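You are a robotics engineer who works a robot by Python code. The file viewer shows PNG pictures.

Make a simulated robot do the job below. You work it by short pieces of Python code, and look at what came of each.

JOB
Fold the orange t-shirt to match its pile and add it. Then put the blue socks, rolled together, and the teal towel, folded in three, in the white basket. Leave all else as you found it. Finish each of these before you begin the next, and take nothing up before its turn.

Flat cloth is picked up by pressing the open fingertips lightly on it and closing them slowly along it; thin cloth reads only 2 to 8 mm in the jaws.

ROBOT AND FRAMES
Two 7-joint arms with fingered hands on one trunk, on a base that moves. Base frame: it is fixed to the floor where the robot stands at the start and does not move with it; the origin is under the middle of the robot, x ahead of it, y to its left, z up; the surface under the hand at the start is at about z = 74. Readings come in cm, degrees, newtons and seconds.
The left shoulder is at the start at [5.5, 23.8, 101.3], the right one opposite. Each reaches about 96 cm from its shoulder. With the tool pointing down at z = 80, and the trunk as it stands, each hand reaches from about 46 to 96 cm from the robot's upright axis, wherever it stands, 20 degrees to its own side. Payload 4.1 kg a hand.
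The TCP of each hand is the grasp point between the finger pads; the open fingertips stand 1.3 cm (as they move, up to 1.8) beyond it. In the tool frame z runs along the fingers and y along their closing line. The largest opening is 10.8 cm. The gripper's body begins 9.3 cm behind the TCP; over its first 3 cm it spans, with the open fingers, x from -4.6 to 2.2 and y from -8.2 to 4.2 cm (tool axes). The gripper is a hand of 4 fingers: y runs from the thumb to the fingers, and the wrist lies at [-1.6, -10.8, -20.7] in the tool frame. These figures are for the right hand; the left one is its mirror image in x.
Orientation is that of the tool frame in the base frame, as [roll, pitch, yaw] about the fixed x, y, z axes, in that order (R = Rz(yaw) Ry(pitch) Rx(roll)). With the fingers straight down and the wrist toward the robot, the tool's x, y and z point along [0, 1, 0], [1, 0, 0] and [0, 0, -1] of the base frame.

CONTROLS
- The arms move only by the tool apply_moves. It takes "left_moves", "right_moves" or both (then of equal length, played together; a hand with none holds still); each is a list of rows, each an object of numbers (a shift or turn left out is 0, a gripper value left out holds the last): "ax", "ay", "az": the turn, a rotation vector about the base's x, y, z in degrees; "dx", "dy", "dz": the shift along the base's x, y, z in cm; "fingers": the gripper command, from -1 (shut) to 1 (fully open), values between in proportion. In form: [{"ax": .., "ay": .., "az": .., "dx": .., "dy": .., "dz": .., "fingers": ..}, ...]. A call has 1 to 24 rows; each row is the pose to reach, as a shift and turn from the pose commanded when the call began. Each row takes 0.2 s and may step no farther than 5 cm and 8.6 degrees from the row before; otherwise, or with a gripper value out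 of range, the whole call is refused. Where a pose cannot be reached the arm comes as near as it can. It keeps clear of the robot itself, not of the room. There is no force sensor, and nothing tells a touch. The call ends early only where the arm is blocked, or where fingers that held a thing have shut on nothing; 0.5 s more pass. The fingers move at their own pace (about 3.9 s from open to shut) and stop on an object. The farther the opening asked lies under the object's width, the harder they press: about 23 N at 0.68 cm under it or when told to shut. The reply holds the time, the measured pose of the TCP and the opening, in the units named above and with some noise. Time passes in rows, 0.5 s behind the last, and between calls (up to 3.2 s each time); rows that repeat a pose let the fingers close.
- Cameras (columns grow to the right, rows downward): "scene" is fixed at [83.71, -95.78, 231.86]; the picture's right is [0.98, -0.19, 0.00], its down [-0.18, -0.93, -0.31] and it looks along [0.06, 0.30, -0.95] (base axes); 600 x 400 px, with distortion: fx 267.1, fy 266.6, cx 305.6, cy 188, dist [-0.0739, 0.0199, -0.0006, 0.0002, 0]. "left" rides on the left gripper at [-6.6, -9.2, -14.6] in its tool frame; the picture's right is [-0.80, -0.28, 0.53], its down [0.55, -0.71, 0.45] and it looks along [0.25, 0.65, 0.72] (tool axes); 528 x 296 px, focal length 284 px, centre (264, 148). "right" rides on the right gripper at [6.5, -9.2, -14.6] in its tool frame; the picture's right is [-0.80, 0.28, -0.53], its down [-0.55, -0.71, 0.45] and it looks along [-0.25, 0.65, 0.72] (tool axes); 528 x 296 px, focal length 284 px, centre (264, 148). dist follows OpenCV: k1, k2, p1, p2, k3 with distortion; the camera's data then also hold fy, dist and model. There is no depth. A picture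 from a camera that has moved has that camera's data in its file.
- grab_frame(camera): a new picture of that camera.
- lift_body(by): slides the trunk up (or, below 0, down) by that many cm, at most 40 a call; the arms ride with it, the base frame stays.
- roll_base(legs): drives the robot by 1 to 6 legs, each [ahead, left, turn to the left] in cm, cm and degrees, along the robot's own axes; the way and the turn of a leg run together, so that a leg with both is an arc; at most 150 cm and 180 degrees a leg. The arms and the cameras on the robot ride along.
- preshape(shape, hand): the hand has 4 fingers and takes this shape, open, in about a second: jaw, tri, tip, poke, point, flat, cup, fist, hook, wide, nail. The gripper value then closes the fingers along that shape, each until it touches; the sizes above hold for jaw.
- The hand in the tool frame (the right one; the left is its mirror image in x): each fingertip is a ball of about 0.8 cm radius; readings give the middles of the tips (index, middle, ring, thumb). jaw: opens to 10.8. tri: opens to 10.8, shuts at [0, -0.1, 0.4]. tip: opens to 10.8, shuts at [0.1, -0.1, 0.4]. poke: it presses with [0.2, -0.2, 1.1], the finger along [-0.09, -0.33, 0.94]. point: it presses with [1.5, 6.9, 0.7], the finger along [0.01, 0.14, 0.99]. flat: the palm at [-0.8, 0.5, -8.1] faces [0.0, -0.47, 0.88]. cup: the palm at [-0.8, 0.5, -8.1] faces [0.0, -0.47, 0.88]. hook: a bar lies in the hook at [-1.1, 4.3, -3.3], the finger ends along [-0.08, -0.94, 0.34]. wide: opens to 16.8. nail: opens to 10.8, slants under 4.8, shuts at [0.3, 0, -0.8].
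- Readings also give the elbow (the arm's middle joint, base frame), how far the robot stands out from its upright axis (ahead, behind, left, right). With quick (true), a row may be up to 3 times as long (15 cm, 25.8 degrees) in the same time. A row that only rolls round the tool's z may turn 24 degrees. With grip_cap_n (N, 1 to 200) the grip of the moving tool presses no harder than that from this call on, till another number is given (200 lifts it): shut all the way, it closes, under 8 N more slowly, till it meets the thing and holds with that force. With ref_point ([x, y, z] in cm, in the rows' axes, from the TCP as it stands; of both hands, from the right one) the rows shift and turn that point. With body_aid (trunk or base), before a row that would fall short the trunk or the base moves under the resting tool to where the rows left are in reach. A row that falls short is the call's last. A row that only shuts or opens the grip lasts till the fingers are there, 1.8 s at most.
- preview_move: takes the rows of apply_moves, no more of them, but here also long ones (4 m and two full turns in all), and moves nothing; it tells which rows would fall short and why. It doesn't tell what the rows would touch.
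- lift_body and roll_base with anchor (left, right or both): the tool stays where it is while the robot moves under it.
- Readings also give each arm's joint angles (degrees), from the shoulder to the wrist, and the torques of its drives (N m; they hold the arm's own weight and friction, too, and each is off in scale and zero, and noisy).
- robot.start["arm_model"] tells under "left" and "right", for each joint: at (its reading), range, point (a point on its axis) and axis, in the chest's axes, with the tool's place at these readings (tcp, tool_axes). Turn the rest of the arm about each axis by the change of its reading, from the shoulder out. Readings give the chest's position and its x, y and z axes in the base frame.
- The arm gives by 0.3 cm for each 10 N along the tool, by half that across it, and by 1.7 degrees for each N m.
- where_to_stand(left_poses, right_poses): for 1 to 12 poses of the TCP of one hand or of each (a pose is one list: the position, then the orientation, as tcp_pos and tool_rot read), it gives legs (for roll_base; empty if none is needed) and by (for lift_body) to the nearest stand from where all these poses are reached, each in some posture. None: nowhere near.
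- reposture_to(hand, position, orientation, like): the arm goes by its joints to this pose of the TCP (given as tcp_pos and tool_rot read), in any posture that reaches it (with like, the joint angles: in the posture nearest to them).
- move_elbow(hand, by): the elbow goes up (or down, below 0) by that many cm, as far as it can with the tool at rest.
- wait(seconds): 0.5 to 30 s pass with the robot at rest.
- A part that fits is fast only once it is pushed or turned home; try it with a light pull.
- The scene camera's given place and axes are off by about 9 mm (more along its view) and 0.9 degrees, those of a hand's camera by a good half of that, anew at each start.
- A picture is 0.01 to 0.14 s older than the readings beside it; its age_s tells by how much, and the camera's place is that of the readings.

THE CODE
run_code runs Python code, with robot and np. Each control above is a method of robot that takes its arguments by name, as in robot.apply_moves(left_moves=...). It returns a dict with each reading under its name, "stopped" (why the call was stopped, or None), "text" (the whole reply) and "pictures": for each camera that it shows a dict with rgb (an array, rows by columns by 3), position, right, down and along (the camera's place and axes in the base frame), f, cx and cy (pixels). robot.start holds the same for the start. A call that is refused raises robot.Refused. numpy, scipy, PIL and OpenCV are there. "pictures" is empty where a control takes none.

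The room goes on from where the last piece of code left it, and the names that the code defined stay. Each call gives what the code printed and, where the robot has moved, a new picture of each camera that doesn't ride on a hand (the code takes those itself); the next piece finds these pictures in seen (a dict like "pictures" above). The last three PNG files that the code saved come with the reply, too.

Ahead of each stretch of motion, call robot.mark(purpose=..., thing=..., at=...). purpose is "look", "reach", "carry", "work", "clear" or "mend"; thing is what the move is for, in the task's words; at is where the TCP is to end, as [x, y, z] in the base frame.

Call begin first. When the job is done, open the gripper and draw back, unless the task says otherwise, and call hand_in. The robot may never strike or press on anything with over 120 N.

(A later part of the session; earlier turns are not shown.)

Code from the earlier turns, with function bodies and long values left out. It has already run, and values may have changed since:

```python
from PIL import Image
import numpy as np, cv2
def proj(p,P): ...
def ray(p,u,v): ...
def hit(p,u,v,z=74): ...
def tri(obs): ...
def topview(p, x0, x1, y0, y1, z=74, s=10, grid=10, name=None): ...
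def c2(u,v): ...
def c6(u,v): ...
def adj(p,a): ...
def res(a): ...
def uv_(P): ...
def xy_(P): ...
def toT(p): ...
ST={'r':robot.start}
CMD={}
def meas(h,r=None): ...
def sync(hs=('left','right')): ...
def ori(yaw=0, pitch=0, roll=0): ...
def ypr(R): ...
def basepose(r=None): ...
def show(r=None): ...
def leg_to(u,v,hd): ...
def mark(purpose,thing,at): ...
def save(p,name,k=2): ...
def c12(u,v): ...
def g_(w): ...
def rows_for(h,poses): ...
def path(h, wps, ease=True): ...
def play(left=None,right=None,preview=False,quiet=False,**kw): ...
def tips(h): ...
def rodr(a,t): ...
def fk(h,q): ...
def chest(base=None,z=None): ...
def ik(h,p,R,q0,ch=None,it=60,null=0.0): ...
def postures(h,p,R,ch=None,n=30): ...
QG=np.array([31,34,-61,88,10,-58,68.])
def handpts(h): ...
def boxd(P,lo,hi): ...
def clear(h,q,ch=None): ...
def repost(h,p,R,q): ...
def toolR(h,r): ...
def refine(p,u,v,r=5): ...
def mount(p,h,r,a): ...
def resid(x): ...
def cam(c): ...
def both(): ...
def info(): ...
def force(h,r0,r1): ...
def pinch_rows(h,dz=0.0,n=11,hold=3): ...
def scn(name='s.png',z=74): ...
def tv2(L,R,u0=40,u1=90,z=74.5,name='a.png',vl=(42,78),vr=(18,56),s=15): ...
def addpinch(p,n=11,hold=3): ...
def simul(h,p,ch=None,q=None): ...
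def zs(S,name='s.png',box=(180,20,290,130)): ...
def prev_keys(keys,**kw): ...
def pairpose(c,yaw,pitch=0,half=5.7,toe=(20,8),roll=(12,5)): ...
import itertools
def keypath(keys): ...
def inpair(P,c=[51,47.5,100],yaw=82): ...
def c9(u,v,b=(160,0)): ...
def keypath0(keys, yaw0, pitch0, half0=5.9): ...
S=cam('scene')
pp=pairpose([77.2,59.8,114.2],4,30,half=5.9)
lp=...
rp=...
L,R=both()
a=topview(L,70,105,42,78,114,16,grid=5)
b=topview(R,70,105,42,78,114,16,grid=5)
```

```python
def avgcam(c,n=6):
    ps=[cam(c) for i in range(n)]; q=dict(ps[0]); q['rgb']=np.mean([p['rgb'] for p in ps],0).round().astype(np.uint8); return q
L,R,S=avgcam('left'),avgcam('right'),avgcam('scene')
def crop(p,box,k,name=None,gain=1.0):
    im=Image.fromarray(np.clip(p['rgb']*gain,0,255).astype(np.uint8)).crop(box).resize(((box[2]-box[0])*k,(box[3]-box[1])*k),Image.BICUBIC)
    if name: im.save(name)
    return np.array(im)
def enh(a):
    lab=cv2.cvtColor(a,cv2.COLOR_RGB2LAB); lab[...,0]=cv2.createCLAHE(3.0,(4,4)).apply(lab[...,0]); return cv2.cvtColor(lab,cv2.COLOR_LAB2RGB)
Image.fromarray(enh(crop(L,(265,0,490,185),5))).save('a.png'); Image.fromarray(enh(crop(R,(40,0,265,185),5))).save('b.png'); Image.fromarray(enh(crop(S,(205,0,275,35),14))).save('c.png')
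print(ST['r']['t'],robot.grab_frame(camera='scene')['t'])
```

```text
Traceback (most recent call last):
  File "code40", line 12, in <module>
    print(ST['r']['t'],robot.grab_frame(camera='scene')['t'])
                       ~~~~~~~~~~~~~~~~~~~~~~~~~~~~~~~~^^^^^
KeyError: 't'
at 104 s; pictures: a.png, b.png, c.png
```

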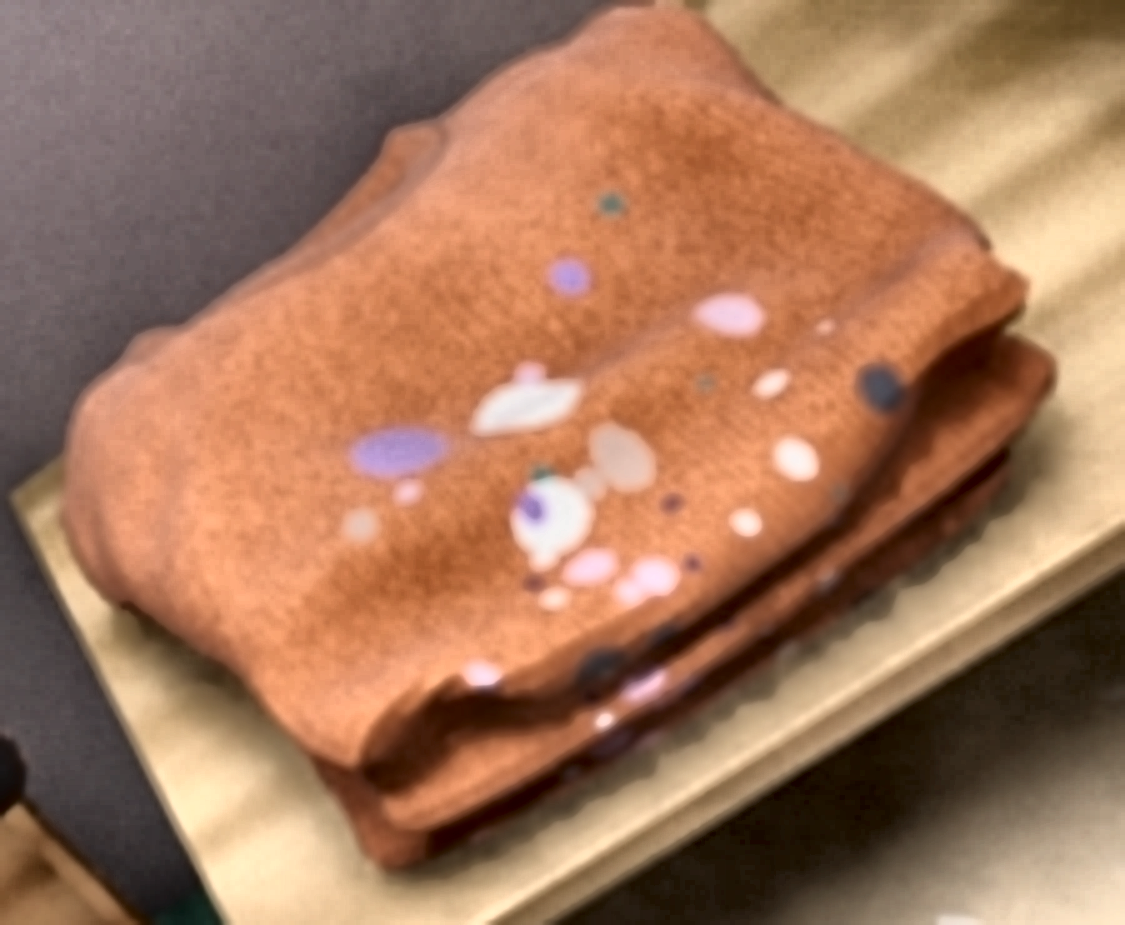

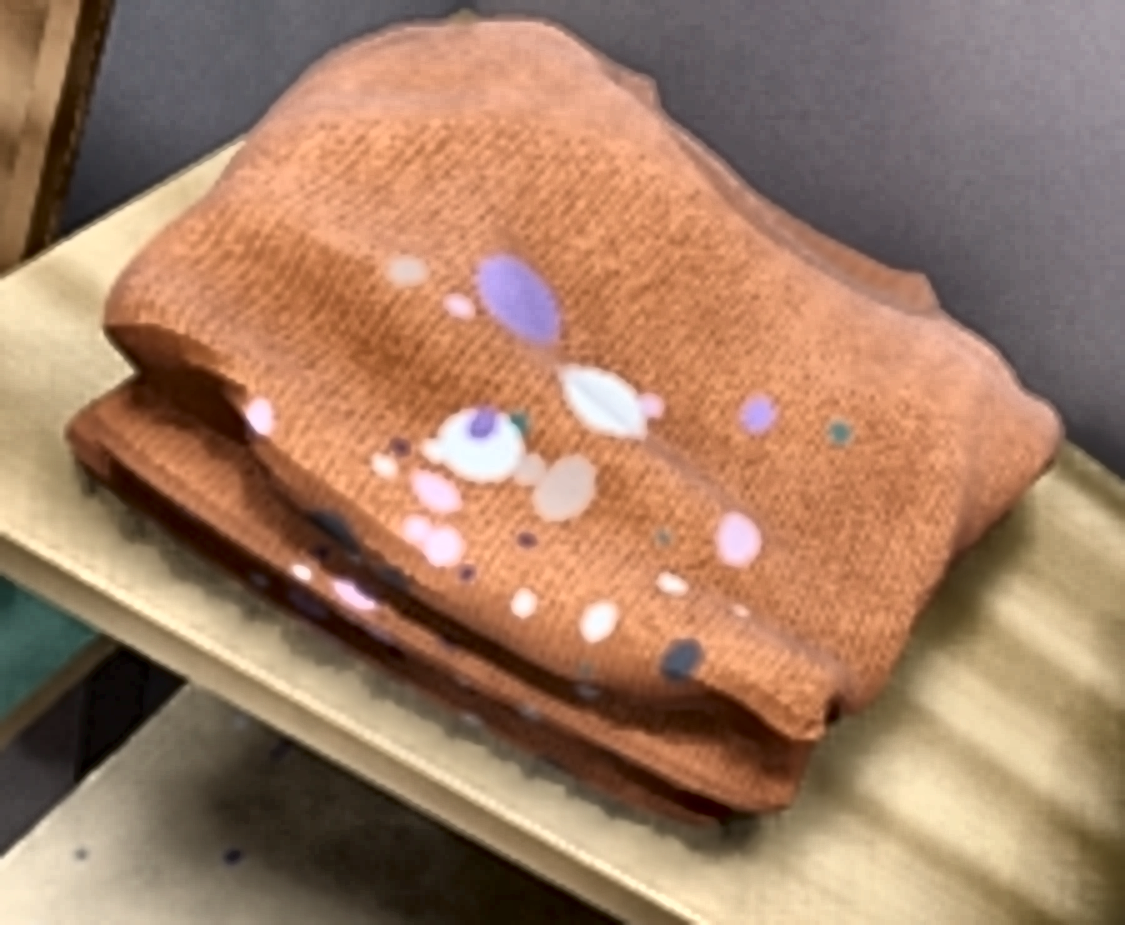

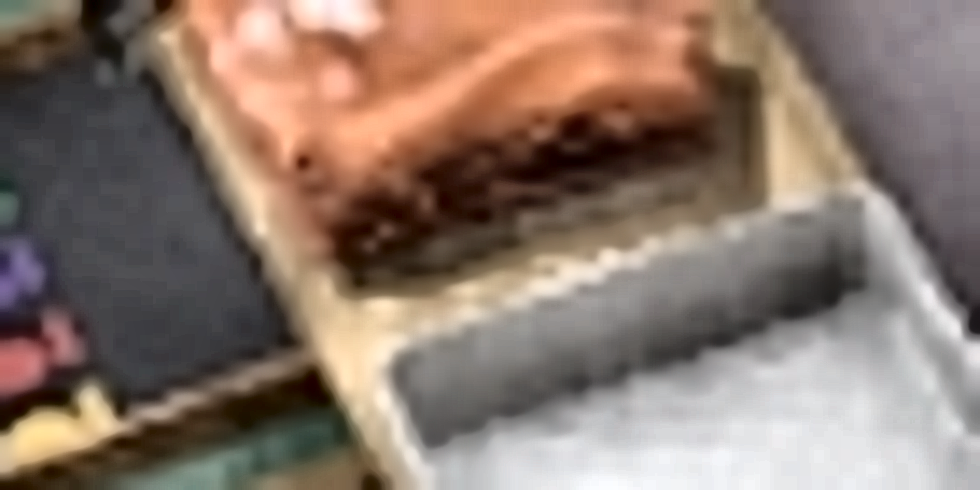

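```python
def cl(u,v): return 265+(u+.5)/5-.5,(v+.5)/5-.5
def cr(u,v): return 40+(u+.5)/5-.5,(v+.5)/5-.5
for nm,a,b in [('teal',(611,204),(840,433)),('spurple',(569,276),(757,413)),('purple',(400,451),(517,300)),('pink',(729,314),(738,539)),('beige',(360,525),(406,271)),('white2',(551,516),(478,443)),('grey',(881,387),(681,660)),('collarR',(392,130),(925,275)),('collarL',(150,332),(652,80)),('cornerR',(1027,290),(815,738)),('cornerL',(365,765),(105,325)),('pileR',(1054,375),(785,803)),('pileL',(395,810),(68,430)),('farR',(690,10),(1060,430))]:
    X,e=tri([(L,*cl(*a)),(R,*cr(*b))]); print(nm,X.round(1),e)
print(L['position'],R['position'])
```

```text
teal [ 87.1  55.3 113.8] [0.03 0.03]
spurple [ 85.7  57.3 113.9] [0.03 0.03]
purple [ 83.5  63.2 114.4] [0.04 0.04]
pink [ 81.4  55.8 113.8] [0.04 0.04]
beige [ 81.7  65.1 114.8] [0.04 0.04]
white2 [ 79.4  61.6 113.8] [0.04 0.04]
grey [ 77.2  55.1 113.8] [0.05 0.05]
collarR [100.   56.4 111.3] [0. 0.]
collarL [ 97.9  66.5 112.3] [0.06 0.06]
cornerR [ 77.9  51.6 113. ] [0.02 0.02]
cornerL [ 76.4  68.1 113.7] [0.04 0.04]
pileR [ 78.1  51.2 109.9] [0.08 0.08]
pileL [ 76.2  68.2 111.1] [0.46 0.46]
farR [ 91.7  50.2 114.5] [0.49 0.49]
[ 55.96639255  66.21880632 139.72936864] [ 55.34209425  53.76667792 139.66752473]
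at 104 s; pictures: none, as the robot has not moved
```

```python
mark('work','orange t-shirt',[92.3,51.6,112.6])
oL,oR=ori(4,3,-10),ori(4,3,10)
lp=path('left',[(9,[87,75.3,121],oL,5),(13,[91.3,75.3,116.5],oL,5),(16,[91.4,75.2,112.7],oL,5)])
rp=path('right',[(9,[87,46.8,121],oR,5),(13,[92.4,47,116.5],oR,5),(16,[92.5,47.1,112.7],oR,5)])
simul('left',lp);simul('right',rp)
play(lp,rp,preview=True)
play(lp,rp); info(); L,R=both()
```

```text
left margin 4 err 0.0 shelf 2.1 q [ 70.  32. -48.  76.  45. -73.  55.]
right margin 11 err 0.0 shelf 0.0 q [ 71.  43. -55.  79.  56. -65.  52.]
every row is in reach
left fingertips at the last pose, as now bent (base frame): [[74.0, 96.1, 112.7], [73.4, 97.9, 112.4], [72.9, 99.7, 112.4], [65.6, 94.7, 112.1]]
right fingertips at the last pose, as now bent (base frame): [[81.5, 71.0, 112.7], [82.1, 69.4, 112.4], [82.8, 67.5, 112.4], [73.9, 67.0, 112.1]]
t 108.0 stopped None base [ 7.9 61.1  2.4] chest z 128.67
left [ 91.44  75.26 112.71] [ 3.8  3.  -9.7] w 4.96 elb [ 51.  98. 124.] q [71.9, 35.0, -52.5, 77.7, 48.1, -70.9, 57.9]
right [ 92.5   47.14 112.68] [4.  3.1 9.8] w 4.98 elb [ 53.  22. 125.] q [71.2, 43.6, -55.1, 80.2, 55.7, -65.3, 52.5]
left tips [[-0.92, 3.27, 0.39], [0.98, 3.22, 0.33], [2.79, 3.36, -0.07], [0.33, -3.3, 0.31]] tipz [112.65 112.39 112.48 112.18] err [0.04 0.06 0.01] tq [32.63, 9.18, 10.79, 2.1, -1.61, 0.62, 0.09]
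right tips [[0.83, 3.22, 0.37], [-1.03, 3.29, 0.32], [-2.79, 3.35, 0.07], [-0.3, -3.31, 0.26]] tipz [112.63 112.37 112.31 112.2 ] err [-0.    0.04 -0.02] tq [26.14, 9.06, 11.68, 1.85, -0.98, 0.51, -0.32]
at 108 s; pictures: scene, left.png, right.png
```

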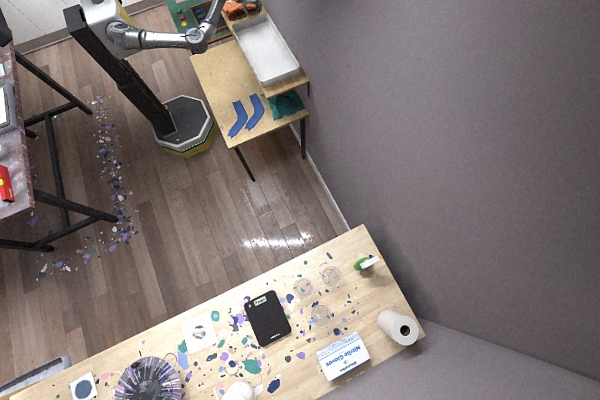

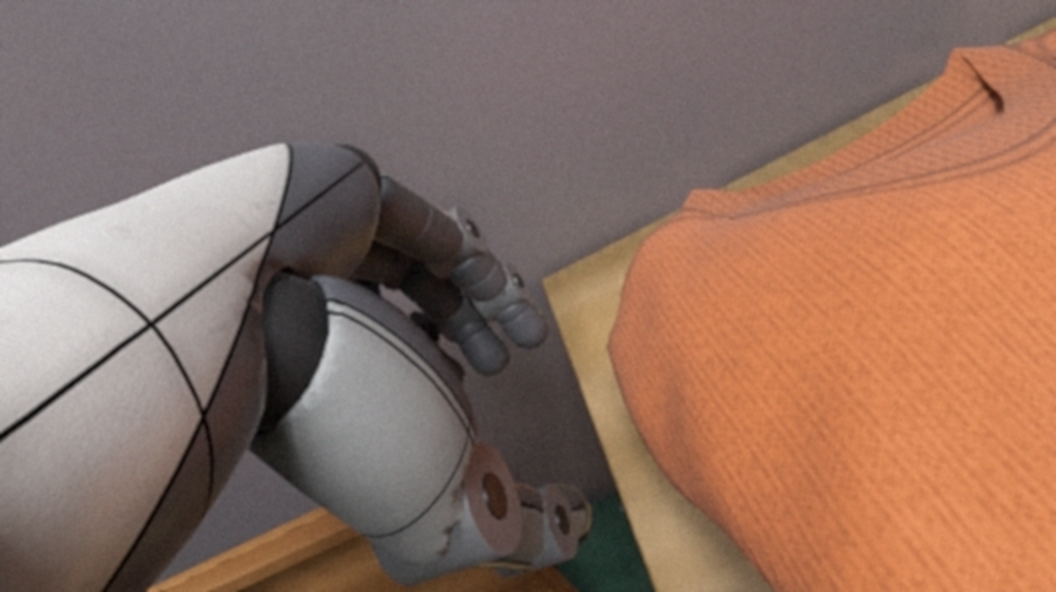

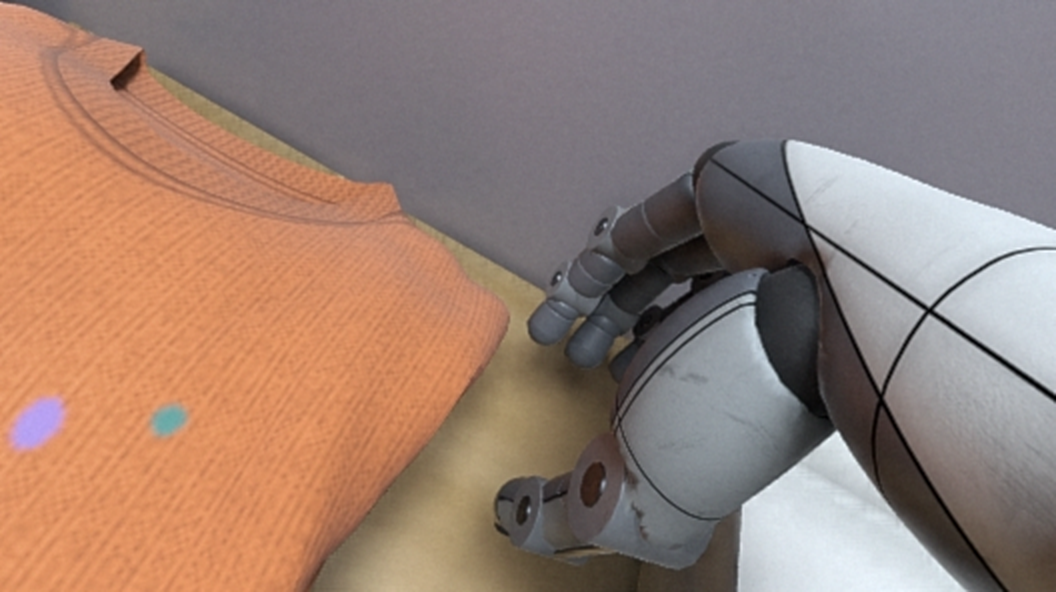

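```python
Lp,Rp_=L,R
for nm,c,pts in [('L',L,[(609,345),(640,250),(660,462),(690,505),(770,590)]),('R',R,[(508,320),(480,292),(440,425),(380,500),(312,585)])]:
    for uv in pts: print(nm,uv,[hit(c,*c2(*uv),z).round(1).tolist() for z in (111,112.5)])
print('collar',tri([(L,*c2(953,50)),(R,*c2(392,185))]),tri([(L,*c2(692,191)),(R,*c2(143,48))]))
for h in ['left','right']:
    P,R_=meas(h); print(h,(R_.apply(tips(h))+P).round(1).tolist())
a=topview(L,80,103,58,80,112,24,grid=5); b=topview(R,80,103,42,64,112,24,grid=5); Image.fromarray(np.hstack([a,b])).save('a.png')
```

```text
L (609, 345) [[94.1, 72.2, 111.0], [93.0, 72.0, 112.5]]
L (640, 250) [[97.6, 69.6, 111.0], [96.2, 69.7, 112.5]]
L (660, 462) [[89.4, 72.1, 111.0], [88.7, 71.9, 112.5]]
L (690, 505) [[87.9, 71.8, 111.0], [87.3, 71.6, 112.5]]
L (770, 590) [[85.2, 70.7, 111.0], [85.0, 70.7, 112.5]]
R (508, 320) [[96.5, 49.4, 111.0], [95.2, 49.5, 112.5]]
R (480, 292) [[97.0, 50.9, 111.0], [95.7, 50.9, 112.5]]
R (440, 425) [[91.1, 49.8, 111.0], [90.3, 49.9, 112.5]]
R (380, 500) [[88.1, 50.3, 111.0], [87.6, 50.3, 112.5]]
R (312, 585) [[85.5, 50.7, 111.0], [85.2, 50.7, 112.5]]
collar (array([ 99.358014  ,  56.26118422, 111.37964656]), array([0.03, 0.03])) (array([ 98.57114774,  66.86999259, 111.64493525]), array([0.02, 0.02]))
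left [[94.8, 74.5, 112.6], [94.6, 76.4, 112.4], [94.6, 78.2, 112.5], [88.1, 75.3, 112.2]]
right [[95.7, 48.2, 112.6], [95.9, 46.4, 112.4], [96.1, 44.6, 112.3], [89.2, 46.7, 112.2]]
at 108 s; pictures: a.png
```

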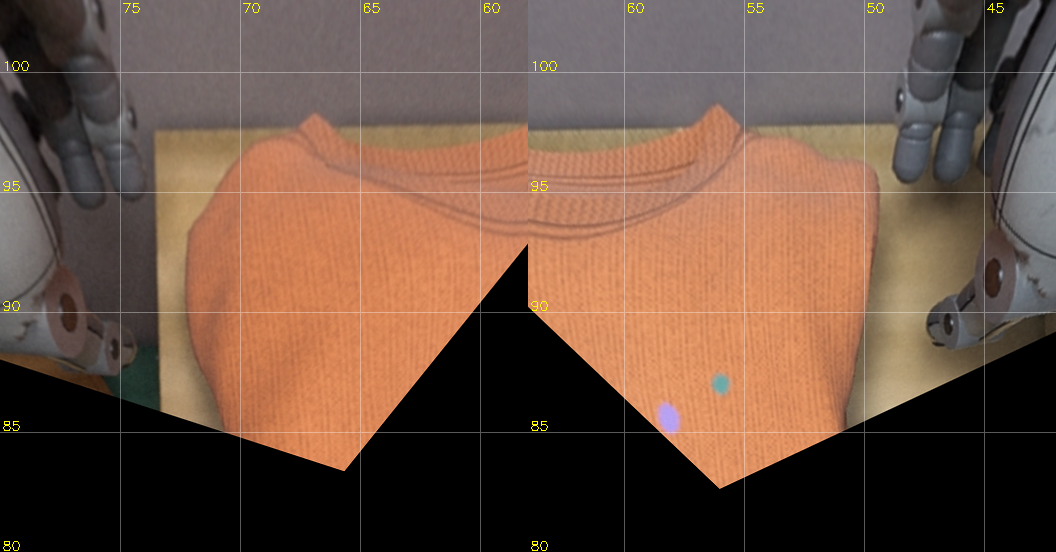

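```python
lp=path('left',[(3,[90.4,74.3,111.6],oL,4.4),(11,[90.3,70.0,112.6],oL,4.4),(13,[90.3,70.0,112.6],oL,4.4),(18,[90.2,73.5,113.3],oL,4.4),(24,[86,75,121],oL,4.4)])
rp=path('right',[(3,[91.4,47.5,111.6],oR,4.4),(11,[91.6,52.0,112.6],oR,4.4),(13,[91.6,52.0,112.6],oR,4.4),(18,[91.5,48.3,113.3],oR,4.4),(24,[87,47,121],oR,4.4)])
r=play(lp,rp,preview=True)
if 'every row' in r['text']:
    play(lp,rp); L,R=both()
    a=topview(L,75,103,50,80,112.5,20,grid=5); b=topview(R,75,103,42,72,112.5,20,grid=5); Image.fromarray(np.hstack([a,b])).save('a.png')
```

```text
every row is in reach
left fingertips at the last pose, as now bent (base frame): [[67.9, 94.3, 120.9], [67.3, 96.0, 120.6], [66.9, 97.8, 120.7], [61.3, 93.3, 120.5]]
right fingertips at the last pose, as now bent (base frame): [[75.3, 69.1, 120.9], [75.9, 67.5, 120.6], [76.6, 65.8, 120.6], [69.5, 66.0, 120.5]]
t 113.2 stopped None base [ 7.9 61.1  2.4] chest z 128.52
left [ 86.05  75.   121.03] [  3.8   2.9 -10.1] w 4.45 elb [ 50. 101. 127.] q [75.4, 41.3, -49.4, 91.4, 53.2, -81.4, 63.5]
right [ 87.04  46.97 121.  ] [3.9 3.1 9.9] w 4.39 elb [ 51.  19. 129.] q [74.2, 50.2, -50.8, 93.7, 59.7, -75.5, 57.9]
at 113 s; pictures: scene, left.png, right.png, a.png
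```

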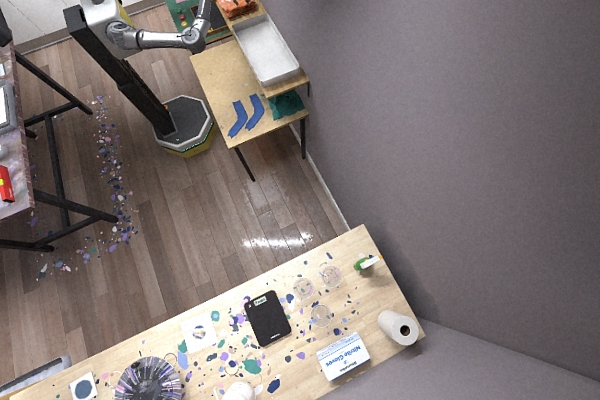

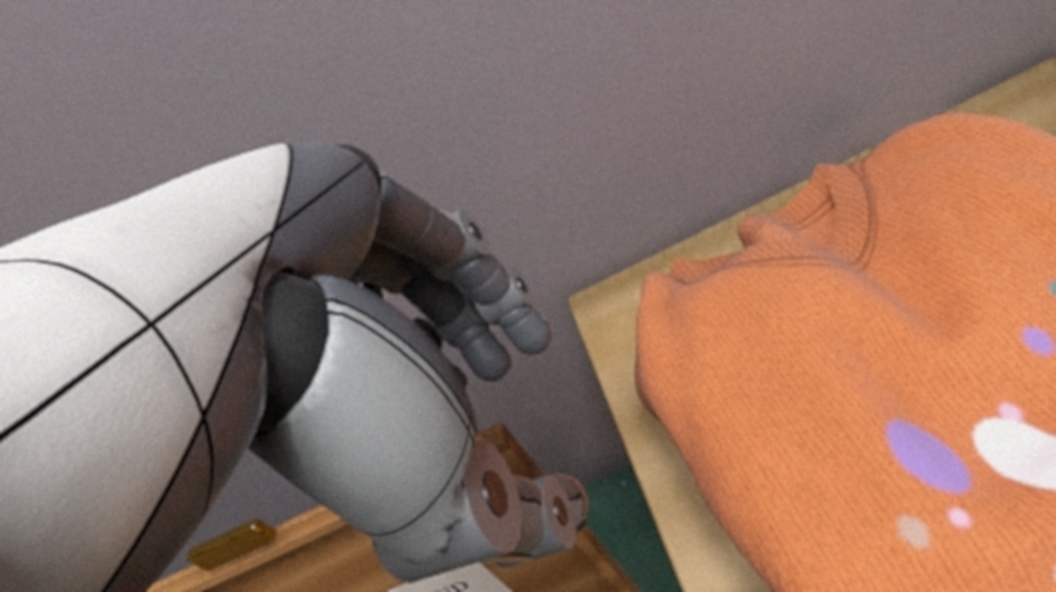

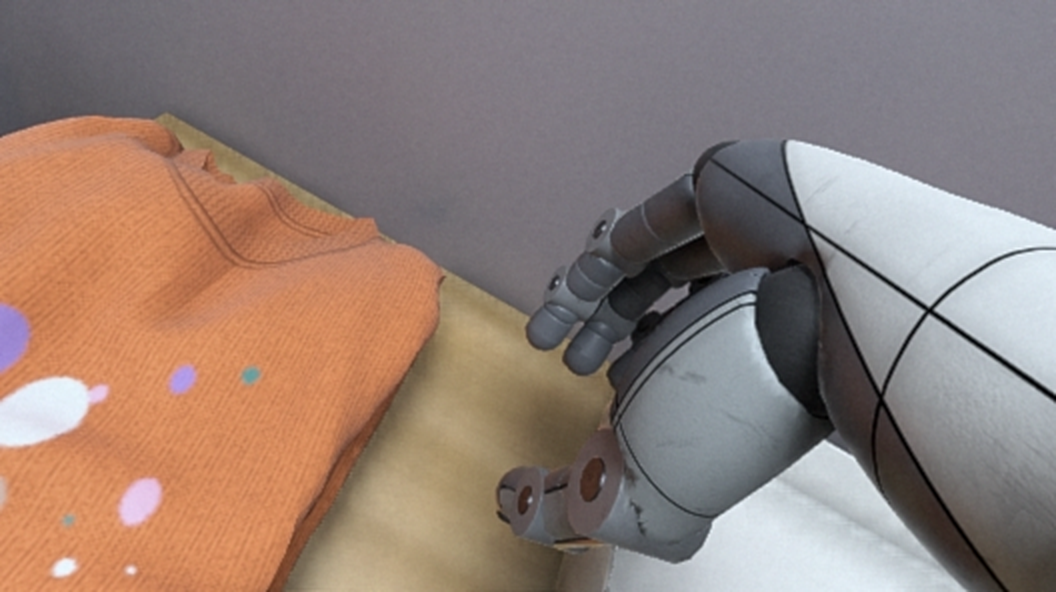

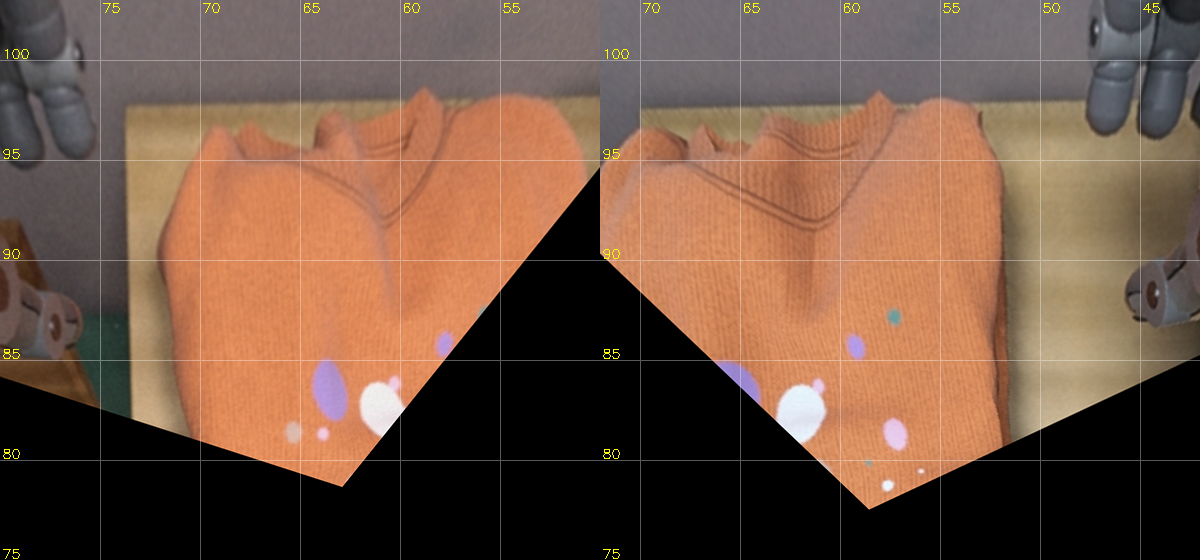

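```python
mark('clear','orange t-shirt',[68,46,122])
lp=path('left',[(8,[68,76,122],ori(0,12),4.4)])
rp=path('right',[(8,[68,45,122],ori(0,12),4.4)])
simul('left',lp);simul('right',rp)
play(lp,rp); L,R=both()
a=topview(L,70,105,42,78,113.5,16,grid=5); b=topview(R,70,105,42,78,113.5,16,grid=5); Image.fromarray(np.hstack([a,b])).save('a.png')
```

```text
left margin 10 err 0.0 shelf 4.3 q [ 69.  53. -50. 134.  46. -99.  79.]
right margin 6 err 0.0 shelf 2.6 q [ 69.  63. -51. 138.  48. -97.  84.]
t 115.2 stopped None base [ 7.9 61.1  2.4] chest z 128.6
left [ 68.06  75.97 121.96] [-0.1 11.9 -0.1] w 4.45 elb [ 46. 108. 127.] q [69.1, 53.0, -49.4, 133.7, 45.5, -99.8, 79.4]
right [ 68.05  45.05 121.99] [ 0.1 12.2  0.2] w 4.39 elb [ 46.  11. 130.] q [68.5, 63.7, -50.8, 138.3, 48.0, -96.5, 83.9]
at 115 s; pictures: scene, left.png, right.png, a.png
```

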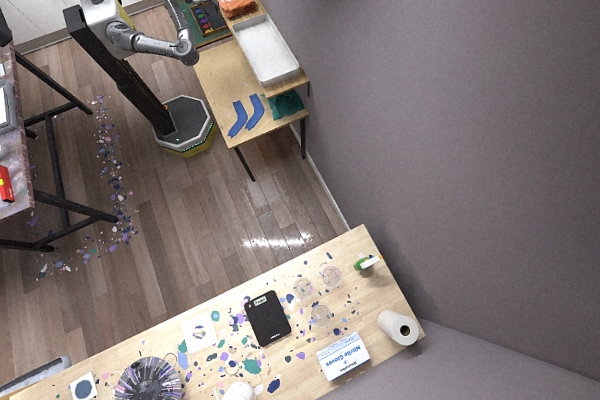

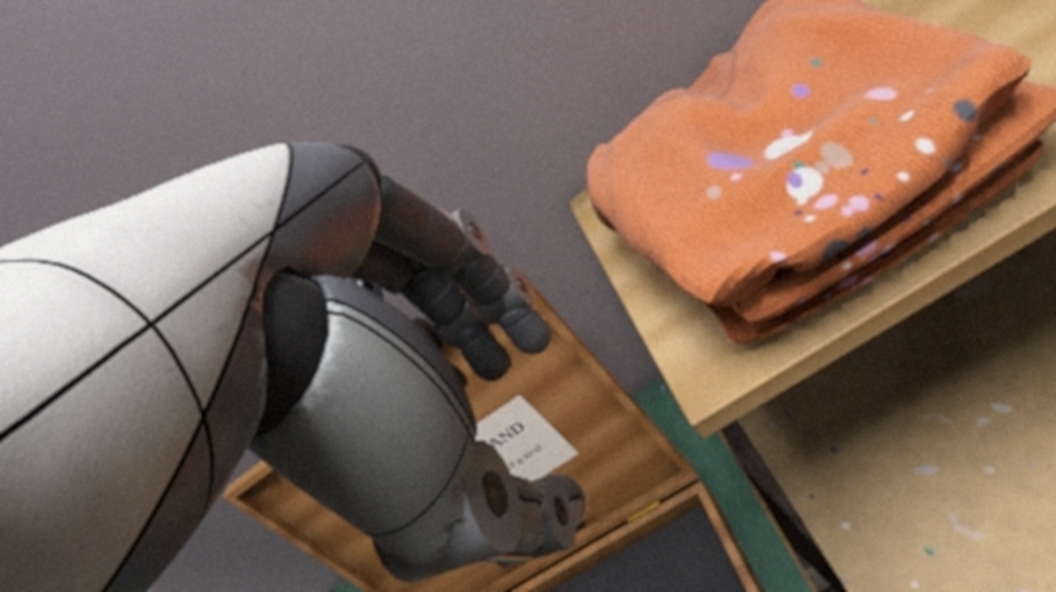

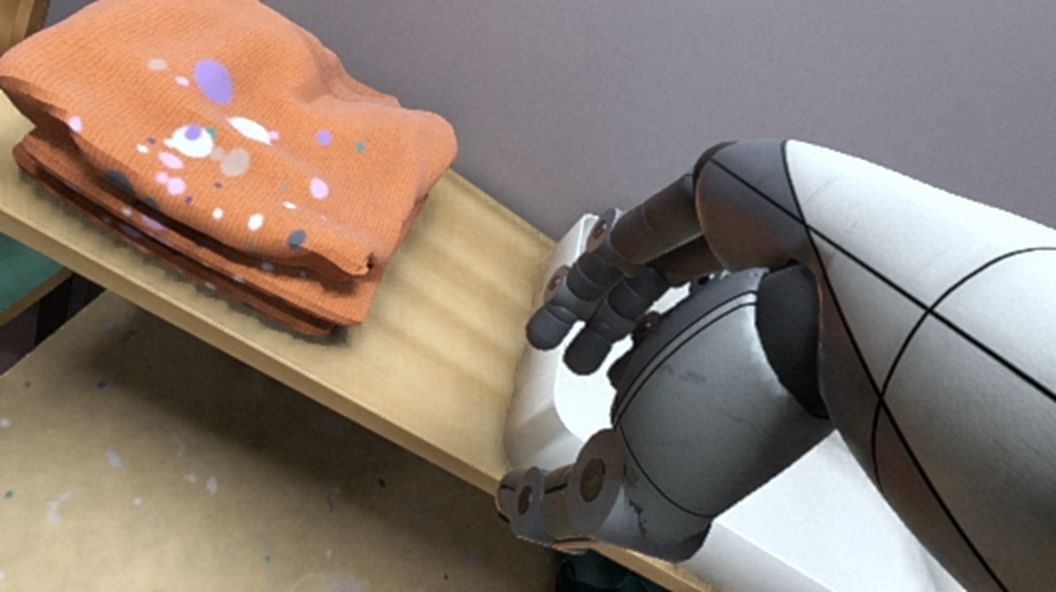

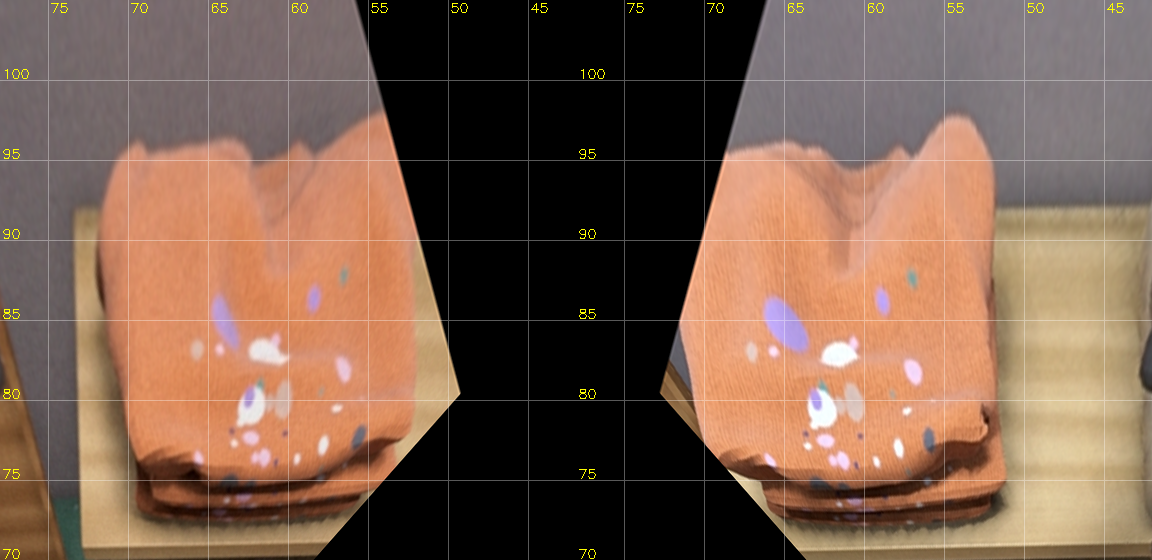

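```python
KL=[([74,12.5,75.4],-90,0),([68,9,86],-90,20),([61,12.5,76],-90,15),([58,8,78],-90,20)]
KR=[([63.5,-6.5,75.4],35,0),([57,-10,86],35,10),([50.5,-6.5,76],35,0),([50,-7,77],35,45),([55,-3,78],35,-45),([58,0,77],60,45),([61,5,79],80,-45),([61,6,77],90,45),([61,13,79],90,-45)]
resu=[]
for u,v,z in itertools.product([0,4,8,12],[0,6,12,18],[118,128.6]):
    ch=chest((u,v,0),z); o=[]
    for h,KK in [('left',KL),('right',KR)]:
        q=QG.copy()
        for c,y,pt in KK:
            q,e,mg,J=ik(h,c,ori(y,pt),q,ch,it=35,null=0.4); o.append(round(mg-30*e))
    resu.append((min(o),(u,v,z),o))
for r_ in sorted(resu,key=lambda a:-a[0])[:12]: print(r_)
```

```text
(23, (4, 12, 128.6), [32, 46, 48, 47, 46, 23, 27, 48, 40, 59, 43, 38, 33])
(22, (4, 6, 128.6), [40, 51, 53, 51, 47, 22, 28, 44, 39, 60, 36, 37, 23])
(21, (8, 18, 128.6), [35, 46, 47, 45, 40, 21, 24, 43, 39, 56, 43, 36, 35])
(18, (8, 12, 128.6), [42, 51, 52, 46, 40, 18, 23, 43, 39, 55, 43, 42, 35])
(17, (0, 18, 118), [17, 42, 47, 46, 39, 19, 18, 34, 38, 46, 42, 35, 35])
(17, (8, 6, 128.6), [49, 54, 51, 44, 41, 17, 24, 43, 38, 56, 39, 40, 27])
(17, (12, 18, 128.6), [41, 50, 47, 43, 35, 17, 21, 37, 32, 52, 40, 39, 34])
(16, (0, 6, 118), [44, 49, 54, 46, 39, 16, 18, 33, 38, 47, 39, 42, 28])
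(16, (0, 12, 118), [37, 48, 52, 48, 39, 16, 17, 33, 38, 45, 41, 41, 35])
(15, (0, 0, 118), [47, 45, 50, 46, 42, 17, 20, 35, 37, 49, 31, 38, 15])
(13, (4, 18, 118), [39, 48, 48, 43, 32, 13, 13, 33, 35, 42, 42, 39, 36])
(13, (12, 0, 128.6), [33, 61, 63, 57, 37, 13, 22, 35, 35, 51, 32, 48, 19])
at 115 s; pictures: none, as the robot has not moved
```

```python
mark('reach','blue socks',[60,-8,84])
ST['r']=robot.roll_base(legs=[leg_to(4,10,0)]); show(); sync()
lp=path('left',[(7,[62,24,102],ori(-25,8),4.6),(15,[63,18,84],ori(-70,0),4.6)])
rp=path('right',[(7,[60,-9,102],ori(10,8),4.6),(15,[57,-10,84],ori(30,0),4.6)])
simul('left',lp);simul('right',rp)
r=play(lp,rp,preview=True)
if 'every row' in r['text']:
    play(lp,rp); L,R=both()
    a=topview(L,40,90,-18,24,74.4,13,grid=5); b=topview(R,40,90,-18,24,74.4,13,grid=5); Image.fromarray(np.hstack([a,b])).save('a.png')
```

```text
t 118.6 stopped None base [ 3.6 10.  -0.1] chest z 128.6
left [ 64.84  22.33 122.03] [-2.8 11.8 -0.1] w 4.45 elb [ 44.  56. 127.] q [69.1, 53.1, -49.3, 133.7, 45.8, -99.8, 79.4]
right [ 63.42  -8.64 122.  ] [-2.6 12.1  0.2] w 4.39 elb [ 40. -41. 130.] q [68.6, 63.7, -50.8, 138.3, 48.2, -96.6, 83.9]
left margin 7 err 0.0 shelf 4.7 q [ 57.  48. -83. 104.  64. -33.   2.]
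right margin 4 err 0.0 shelf 6.9 q [ 36.  61. -74. 120.  19. -47.  58.]
every row is in reach
left fingertips at the last pose, as now bent (base frame): [[57.4, 30.4, 83.6], [59.0, 31.3, 83.6], [60.5, 32.4, 84.0], [54.9, 35.8, 83.7]]
right fingertips at the last pose, as now bent (base frame): [[59.3, 7.3, 83.6], [60.5, 6.0, 83.6], [61.8, 4.8, 83.9], [55.7, 2.4, 83.7]]
t 122.1 stopped None base [ 3.5 10.  -0.1] chest z 128.63
left [63.01 18.07 83.97] [-70.   -0.    0.1] w 4.54 elb [ 42.  55. 117.] q [56.5, 47.9, -82.5, 104.5, 63.0, -33.9, 3.0]
right [56.97 -9.9  84.01] [30.1 -0.2  0.1] w 4.54 elb [ 30. -44. 114.] q [35.6, 61.0, -74.0, 120.7, 19.0, -47.2, 57.6]
at 122 s; pictures: scene, left.png, right.png, a.png
```

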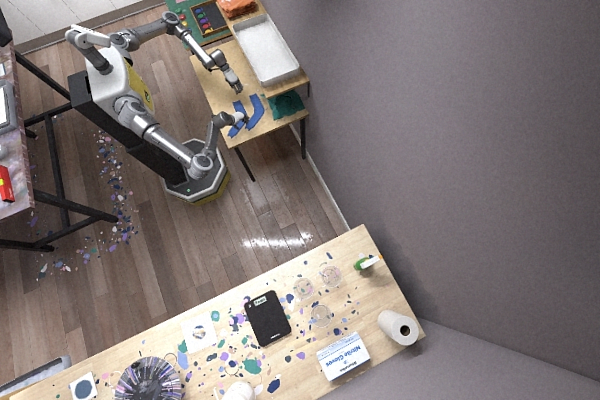

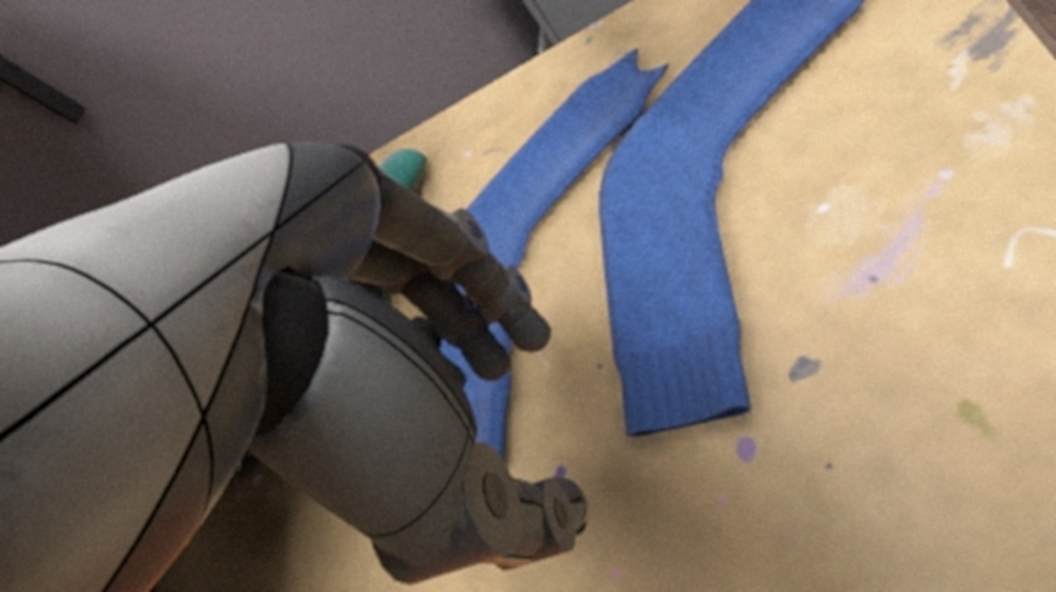

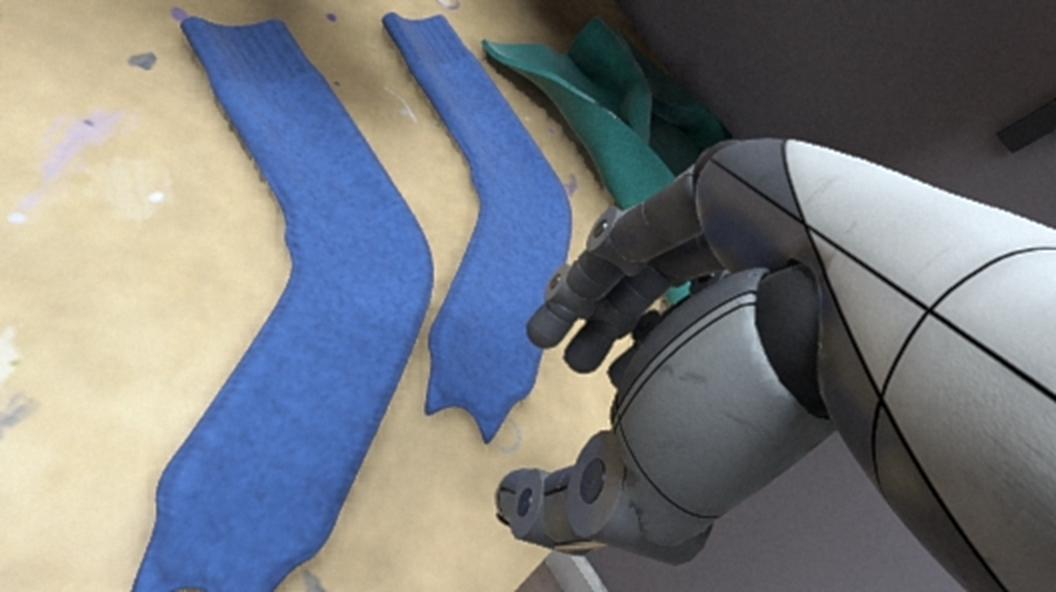

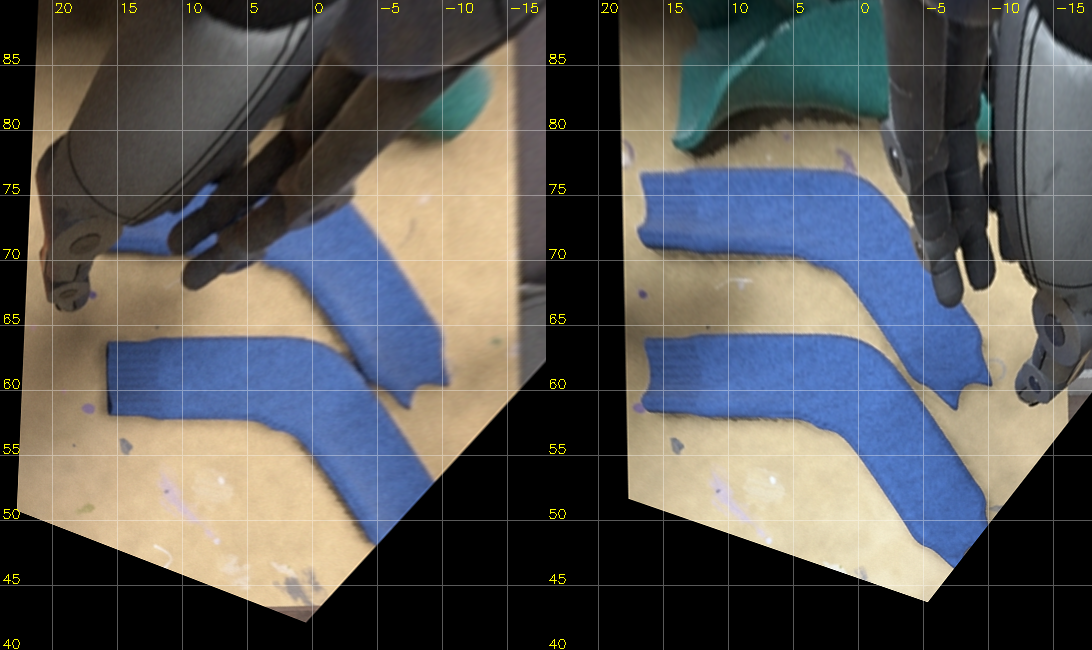

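```python
mark('reach','blue socks',[63.7,-5.2,75.5])
PL,PR=np.array([73.1,11.9,75.45]),np.array([63.7,-5.2,75.45])
lp=path('left',[(7,[71.5,12.5,78.3],ori(-90,0),4.2),(11,PL,ori(-90,0),4.2)])
rp=path('right',[(7,[63,-5.7,78.3],ori(34.5,0),4.2),(11,PR,ori(34.5,0),4.2)])
simul('left',lp);simul('right',rp)
r=play(lp,rp,preview=True)
if 'every row' in r['text']:
    play(lp,rp); info(); L,R=both()
```

```text
left margin 40 err 0.0 shelf -0.2 q [ 62.  17. -74.  45. 109. -50. -69.]
right margin 25 err 0.0 shelf 14.1 q [ 40.  46. -78.  97.  22. -37.  50.]
every row is in reach
left fingertips at the last pose, as now bent (base frame): [[67.7, 26.7, 75.0], [69.5, 27.2, 75.0], [71.3, 27.6, 75.4], [67.3, 33.0, 75.1]]
right fingertips at the last pose, as now bent (base frame): [[64.3, 13.8, 75.0], [65.7, 12.7, 75.0], [67.1, 11.5, 75.3], [61.2, 8.4, 75.1]]
t 124.8 stopped None base [ 3.5 10.  -0.1] chest z 128.63
left [73.18 11.98 75.43] [-90.1   0.3  -0. ] w 4.24 elb [ 47.  36. 112.] q [60.9, 17.7, -71.7, 47.1, 106.4, -50.2, -67.8]
right [63.68 -5.16 75.49] [34.8 -0.  -0.1] w 4.24 elb [ 35. -37. 108.] q [39.6, 46.4, -78.0, 97.8, 21.6, -37.0, 50.2]
left tips [[-0.95, 2.79, 0.37], [0.99, 2.85, 0.39], [2.84, 2.88, 0.0], [0.2, -2.88, 0.34]] tipz [75.07 75.05 75.45 75.07] err [ 0.08  0.08 -0.02] tq [30.17, 6.07, 7.33, 1.66, -0.37, 0.38, 0.05]
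right tips [[0.85, 2.87, 0.42], [-0.96, 2.89, 0.44], [-2.8, 2.95, 0.06], [-0.21, -2.91, 0.35]] tipz [75.07 75.05 75.43 75.14] err [-0.02  0.04  0.04] tq [17.99, 8.88, 10.1, 3.89, -0.7, 0.32, -0.37]
at 125 s; pictures: scene, left.png, right.png
```

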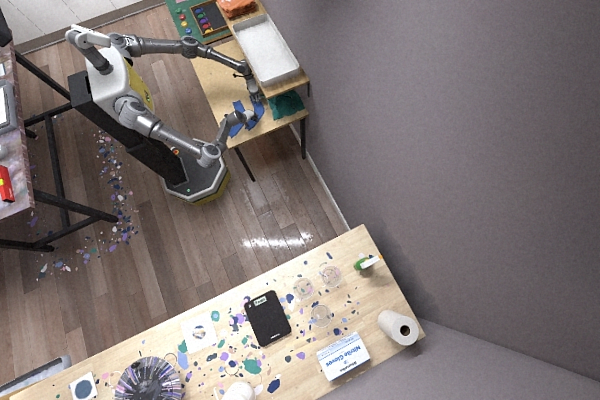

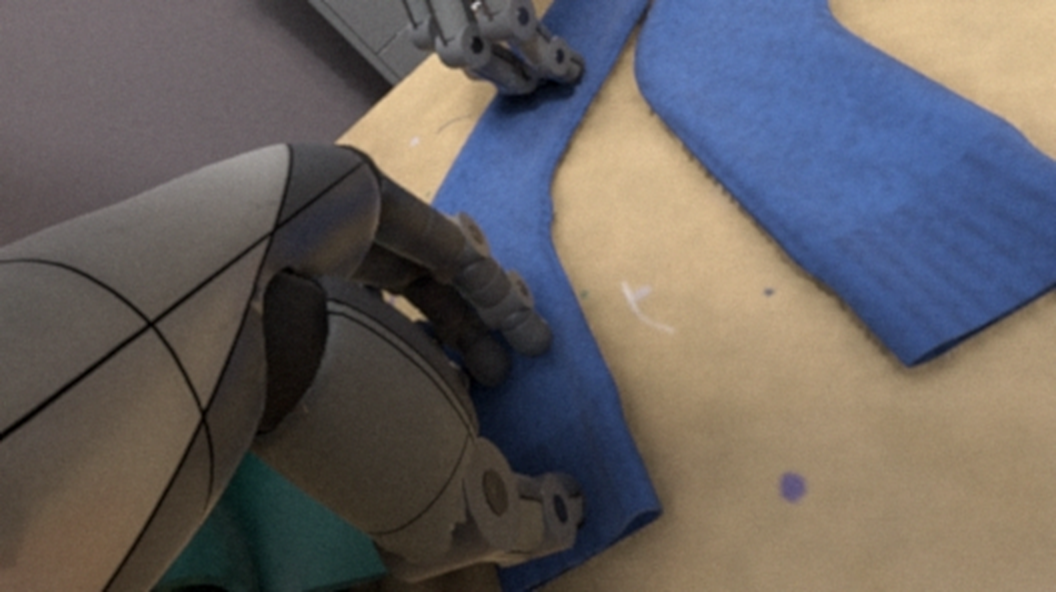

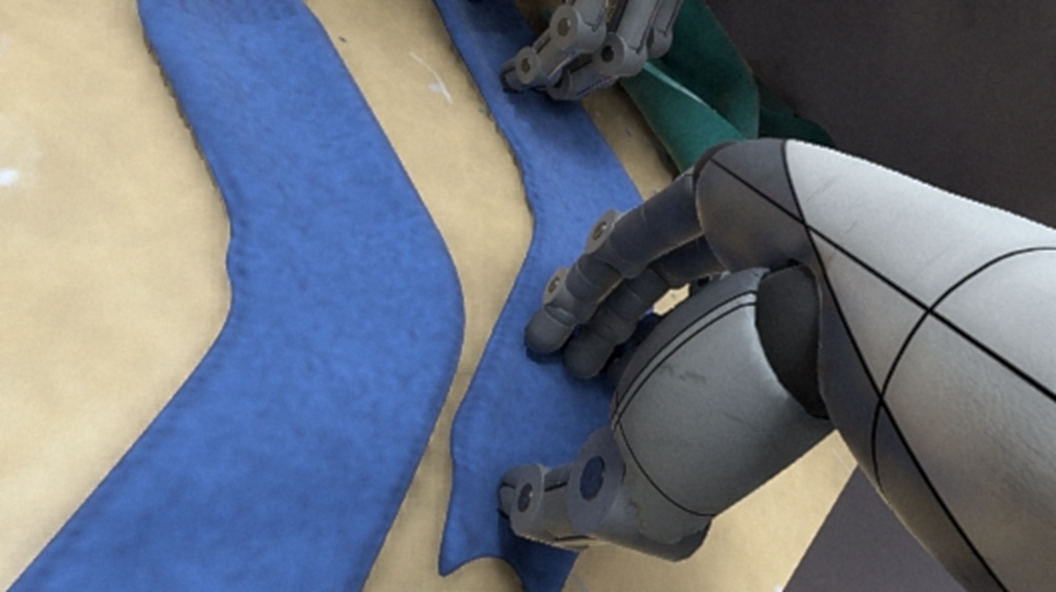

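```python
mark('work','blue socks',[65.3,-4.1,75.2])
def pinch_drift(h,z,drift,n=11,hold=3,pre=2):
    p,R_,g=CMD[h]; p1=np.array([p[0],p[1],z]); y=R_.apply([0,1,0]); y[2]=0; y/=np.linalg.norm(y)
    out=[(p+(p1-p)*(i+1)/pre,R_,g) for i in range(pre)]
    out+=[(p1+y*drift*i/n,R_,g+(-1-g)*i/n) for i in range(1,n+1)]
    return out+[out[-1]]*hold
play(pinch_drift('left',75.17,1.7),pinch_drift('right',75.17,1.7)); info(); L,R=both()
```

```text
t 128.7 stopped None base [ 3.6 10.  -0.1] chest z 128.63
left [73.17 10.19 75.35] [-90.1   0.3  -0. ] w 0.32 elb [ 47.  34. 112.] q [61.4, 15.0, -71.0, 44.2, 105.8, -50.4, -68.0]
right [65.04 -4.18 75.35] [34.7  0.1 -0.1] w 0.36 elb [ 36. -36. 108.] q [41.0, 44.3, -78.2, 94.9, 23.2, -36.6, 49.3]
left tips [[-0.97, 0.88, 0.42], [1.07, 0.72, 0.34], [2.75, 0.42, 0.08], [-0.18, -0.39, 0.04]] tipz [74.93 75.01 75.27 75.31] err [ 0.07 -0.01  0.18] tq [27.77, 5.73, 5.97, 1.31, -0.5, 0.39, 0.0]
right tips [[0.86, 0.81, 0.38], [-0.99, 0.82, 0.31], [-2.73, 0.48, 0.1], [0.21, -0.3, 0.08]] tipz [74.97 75.04 75.26 75.27] err [-0.07  0.06  0.18] tq [16.95, 7.37, 8.84, 3.23, -0.52, 0.21, -0.34]
at 129 s; pictures: scene, left.png, right.png
```

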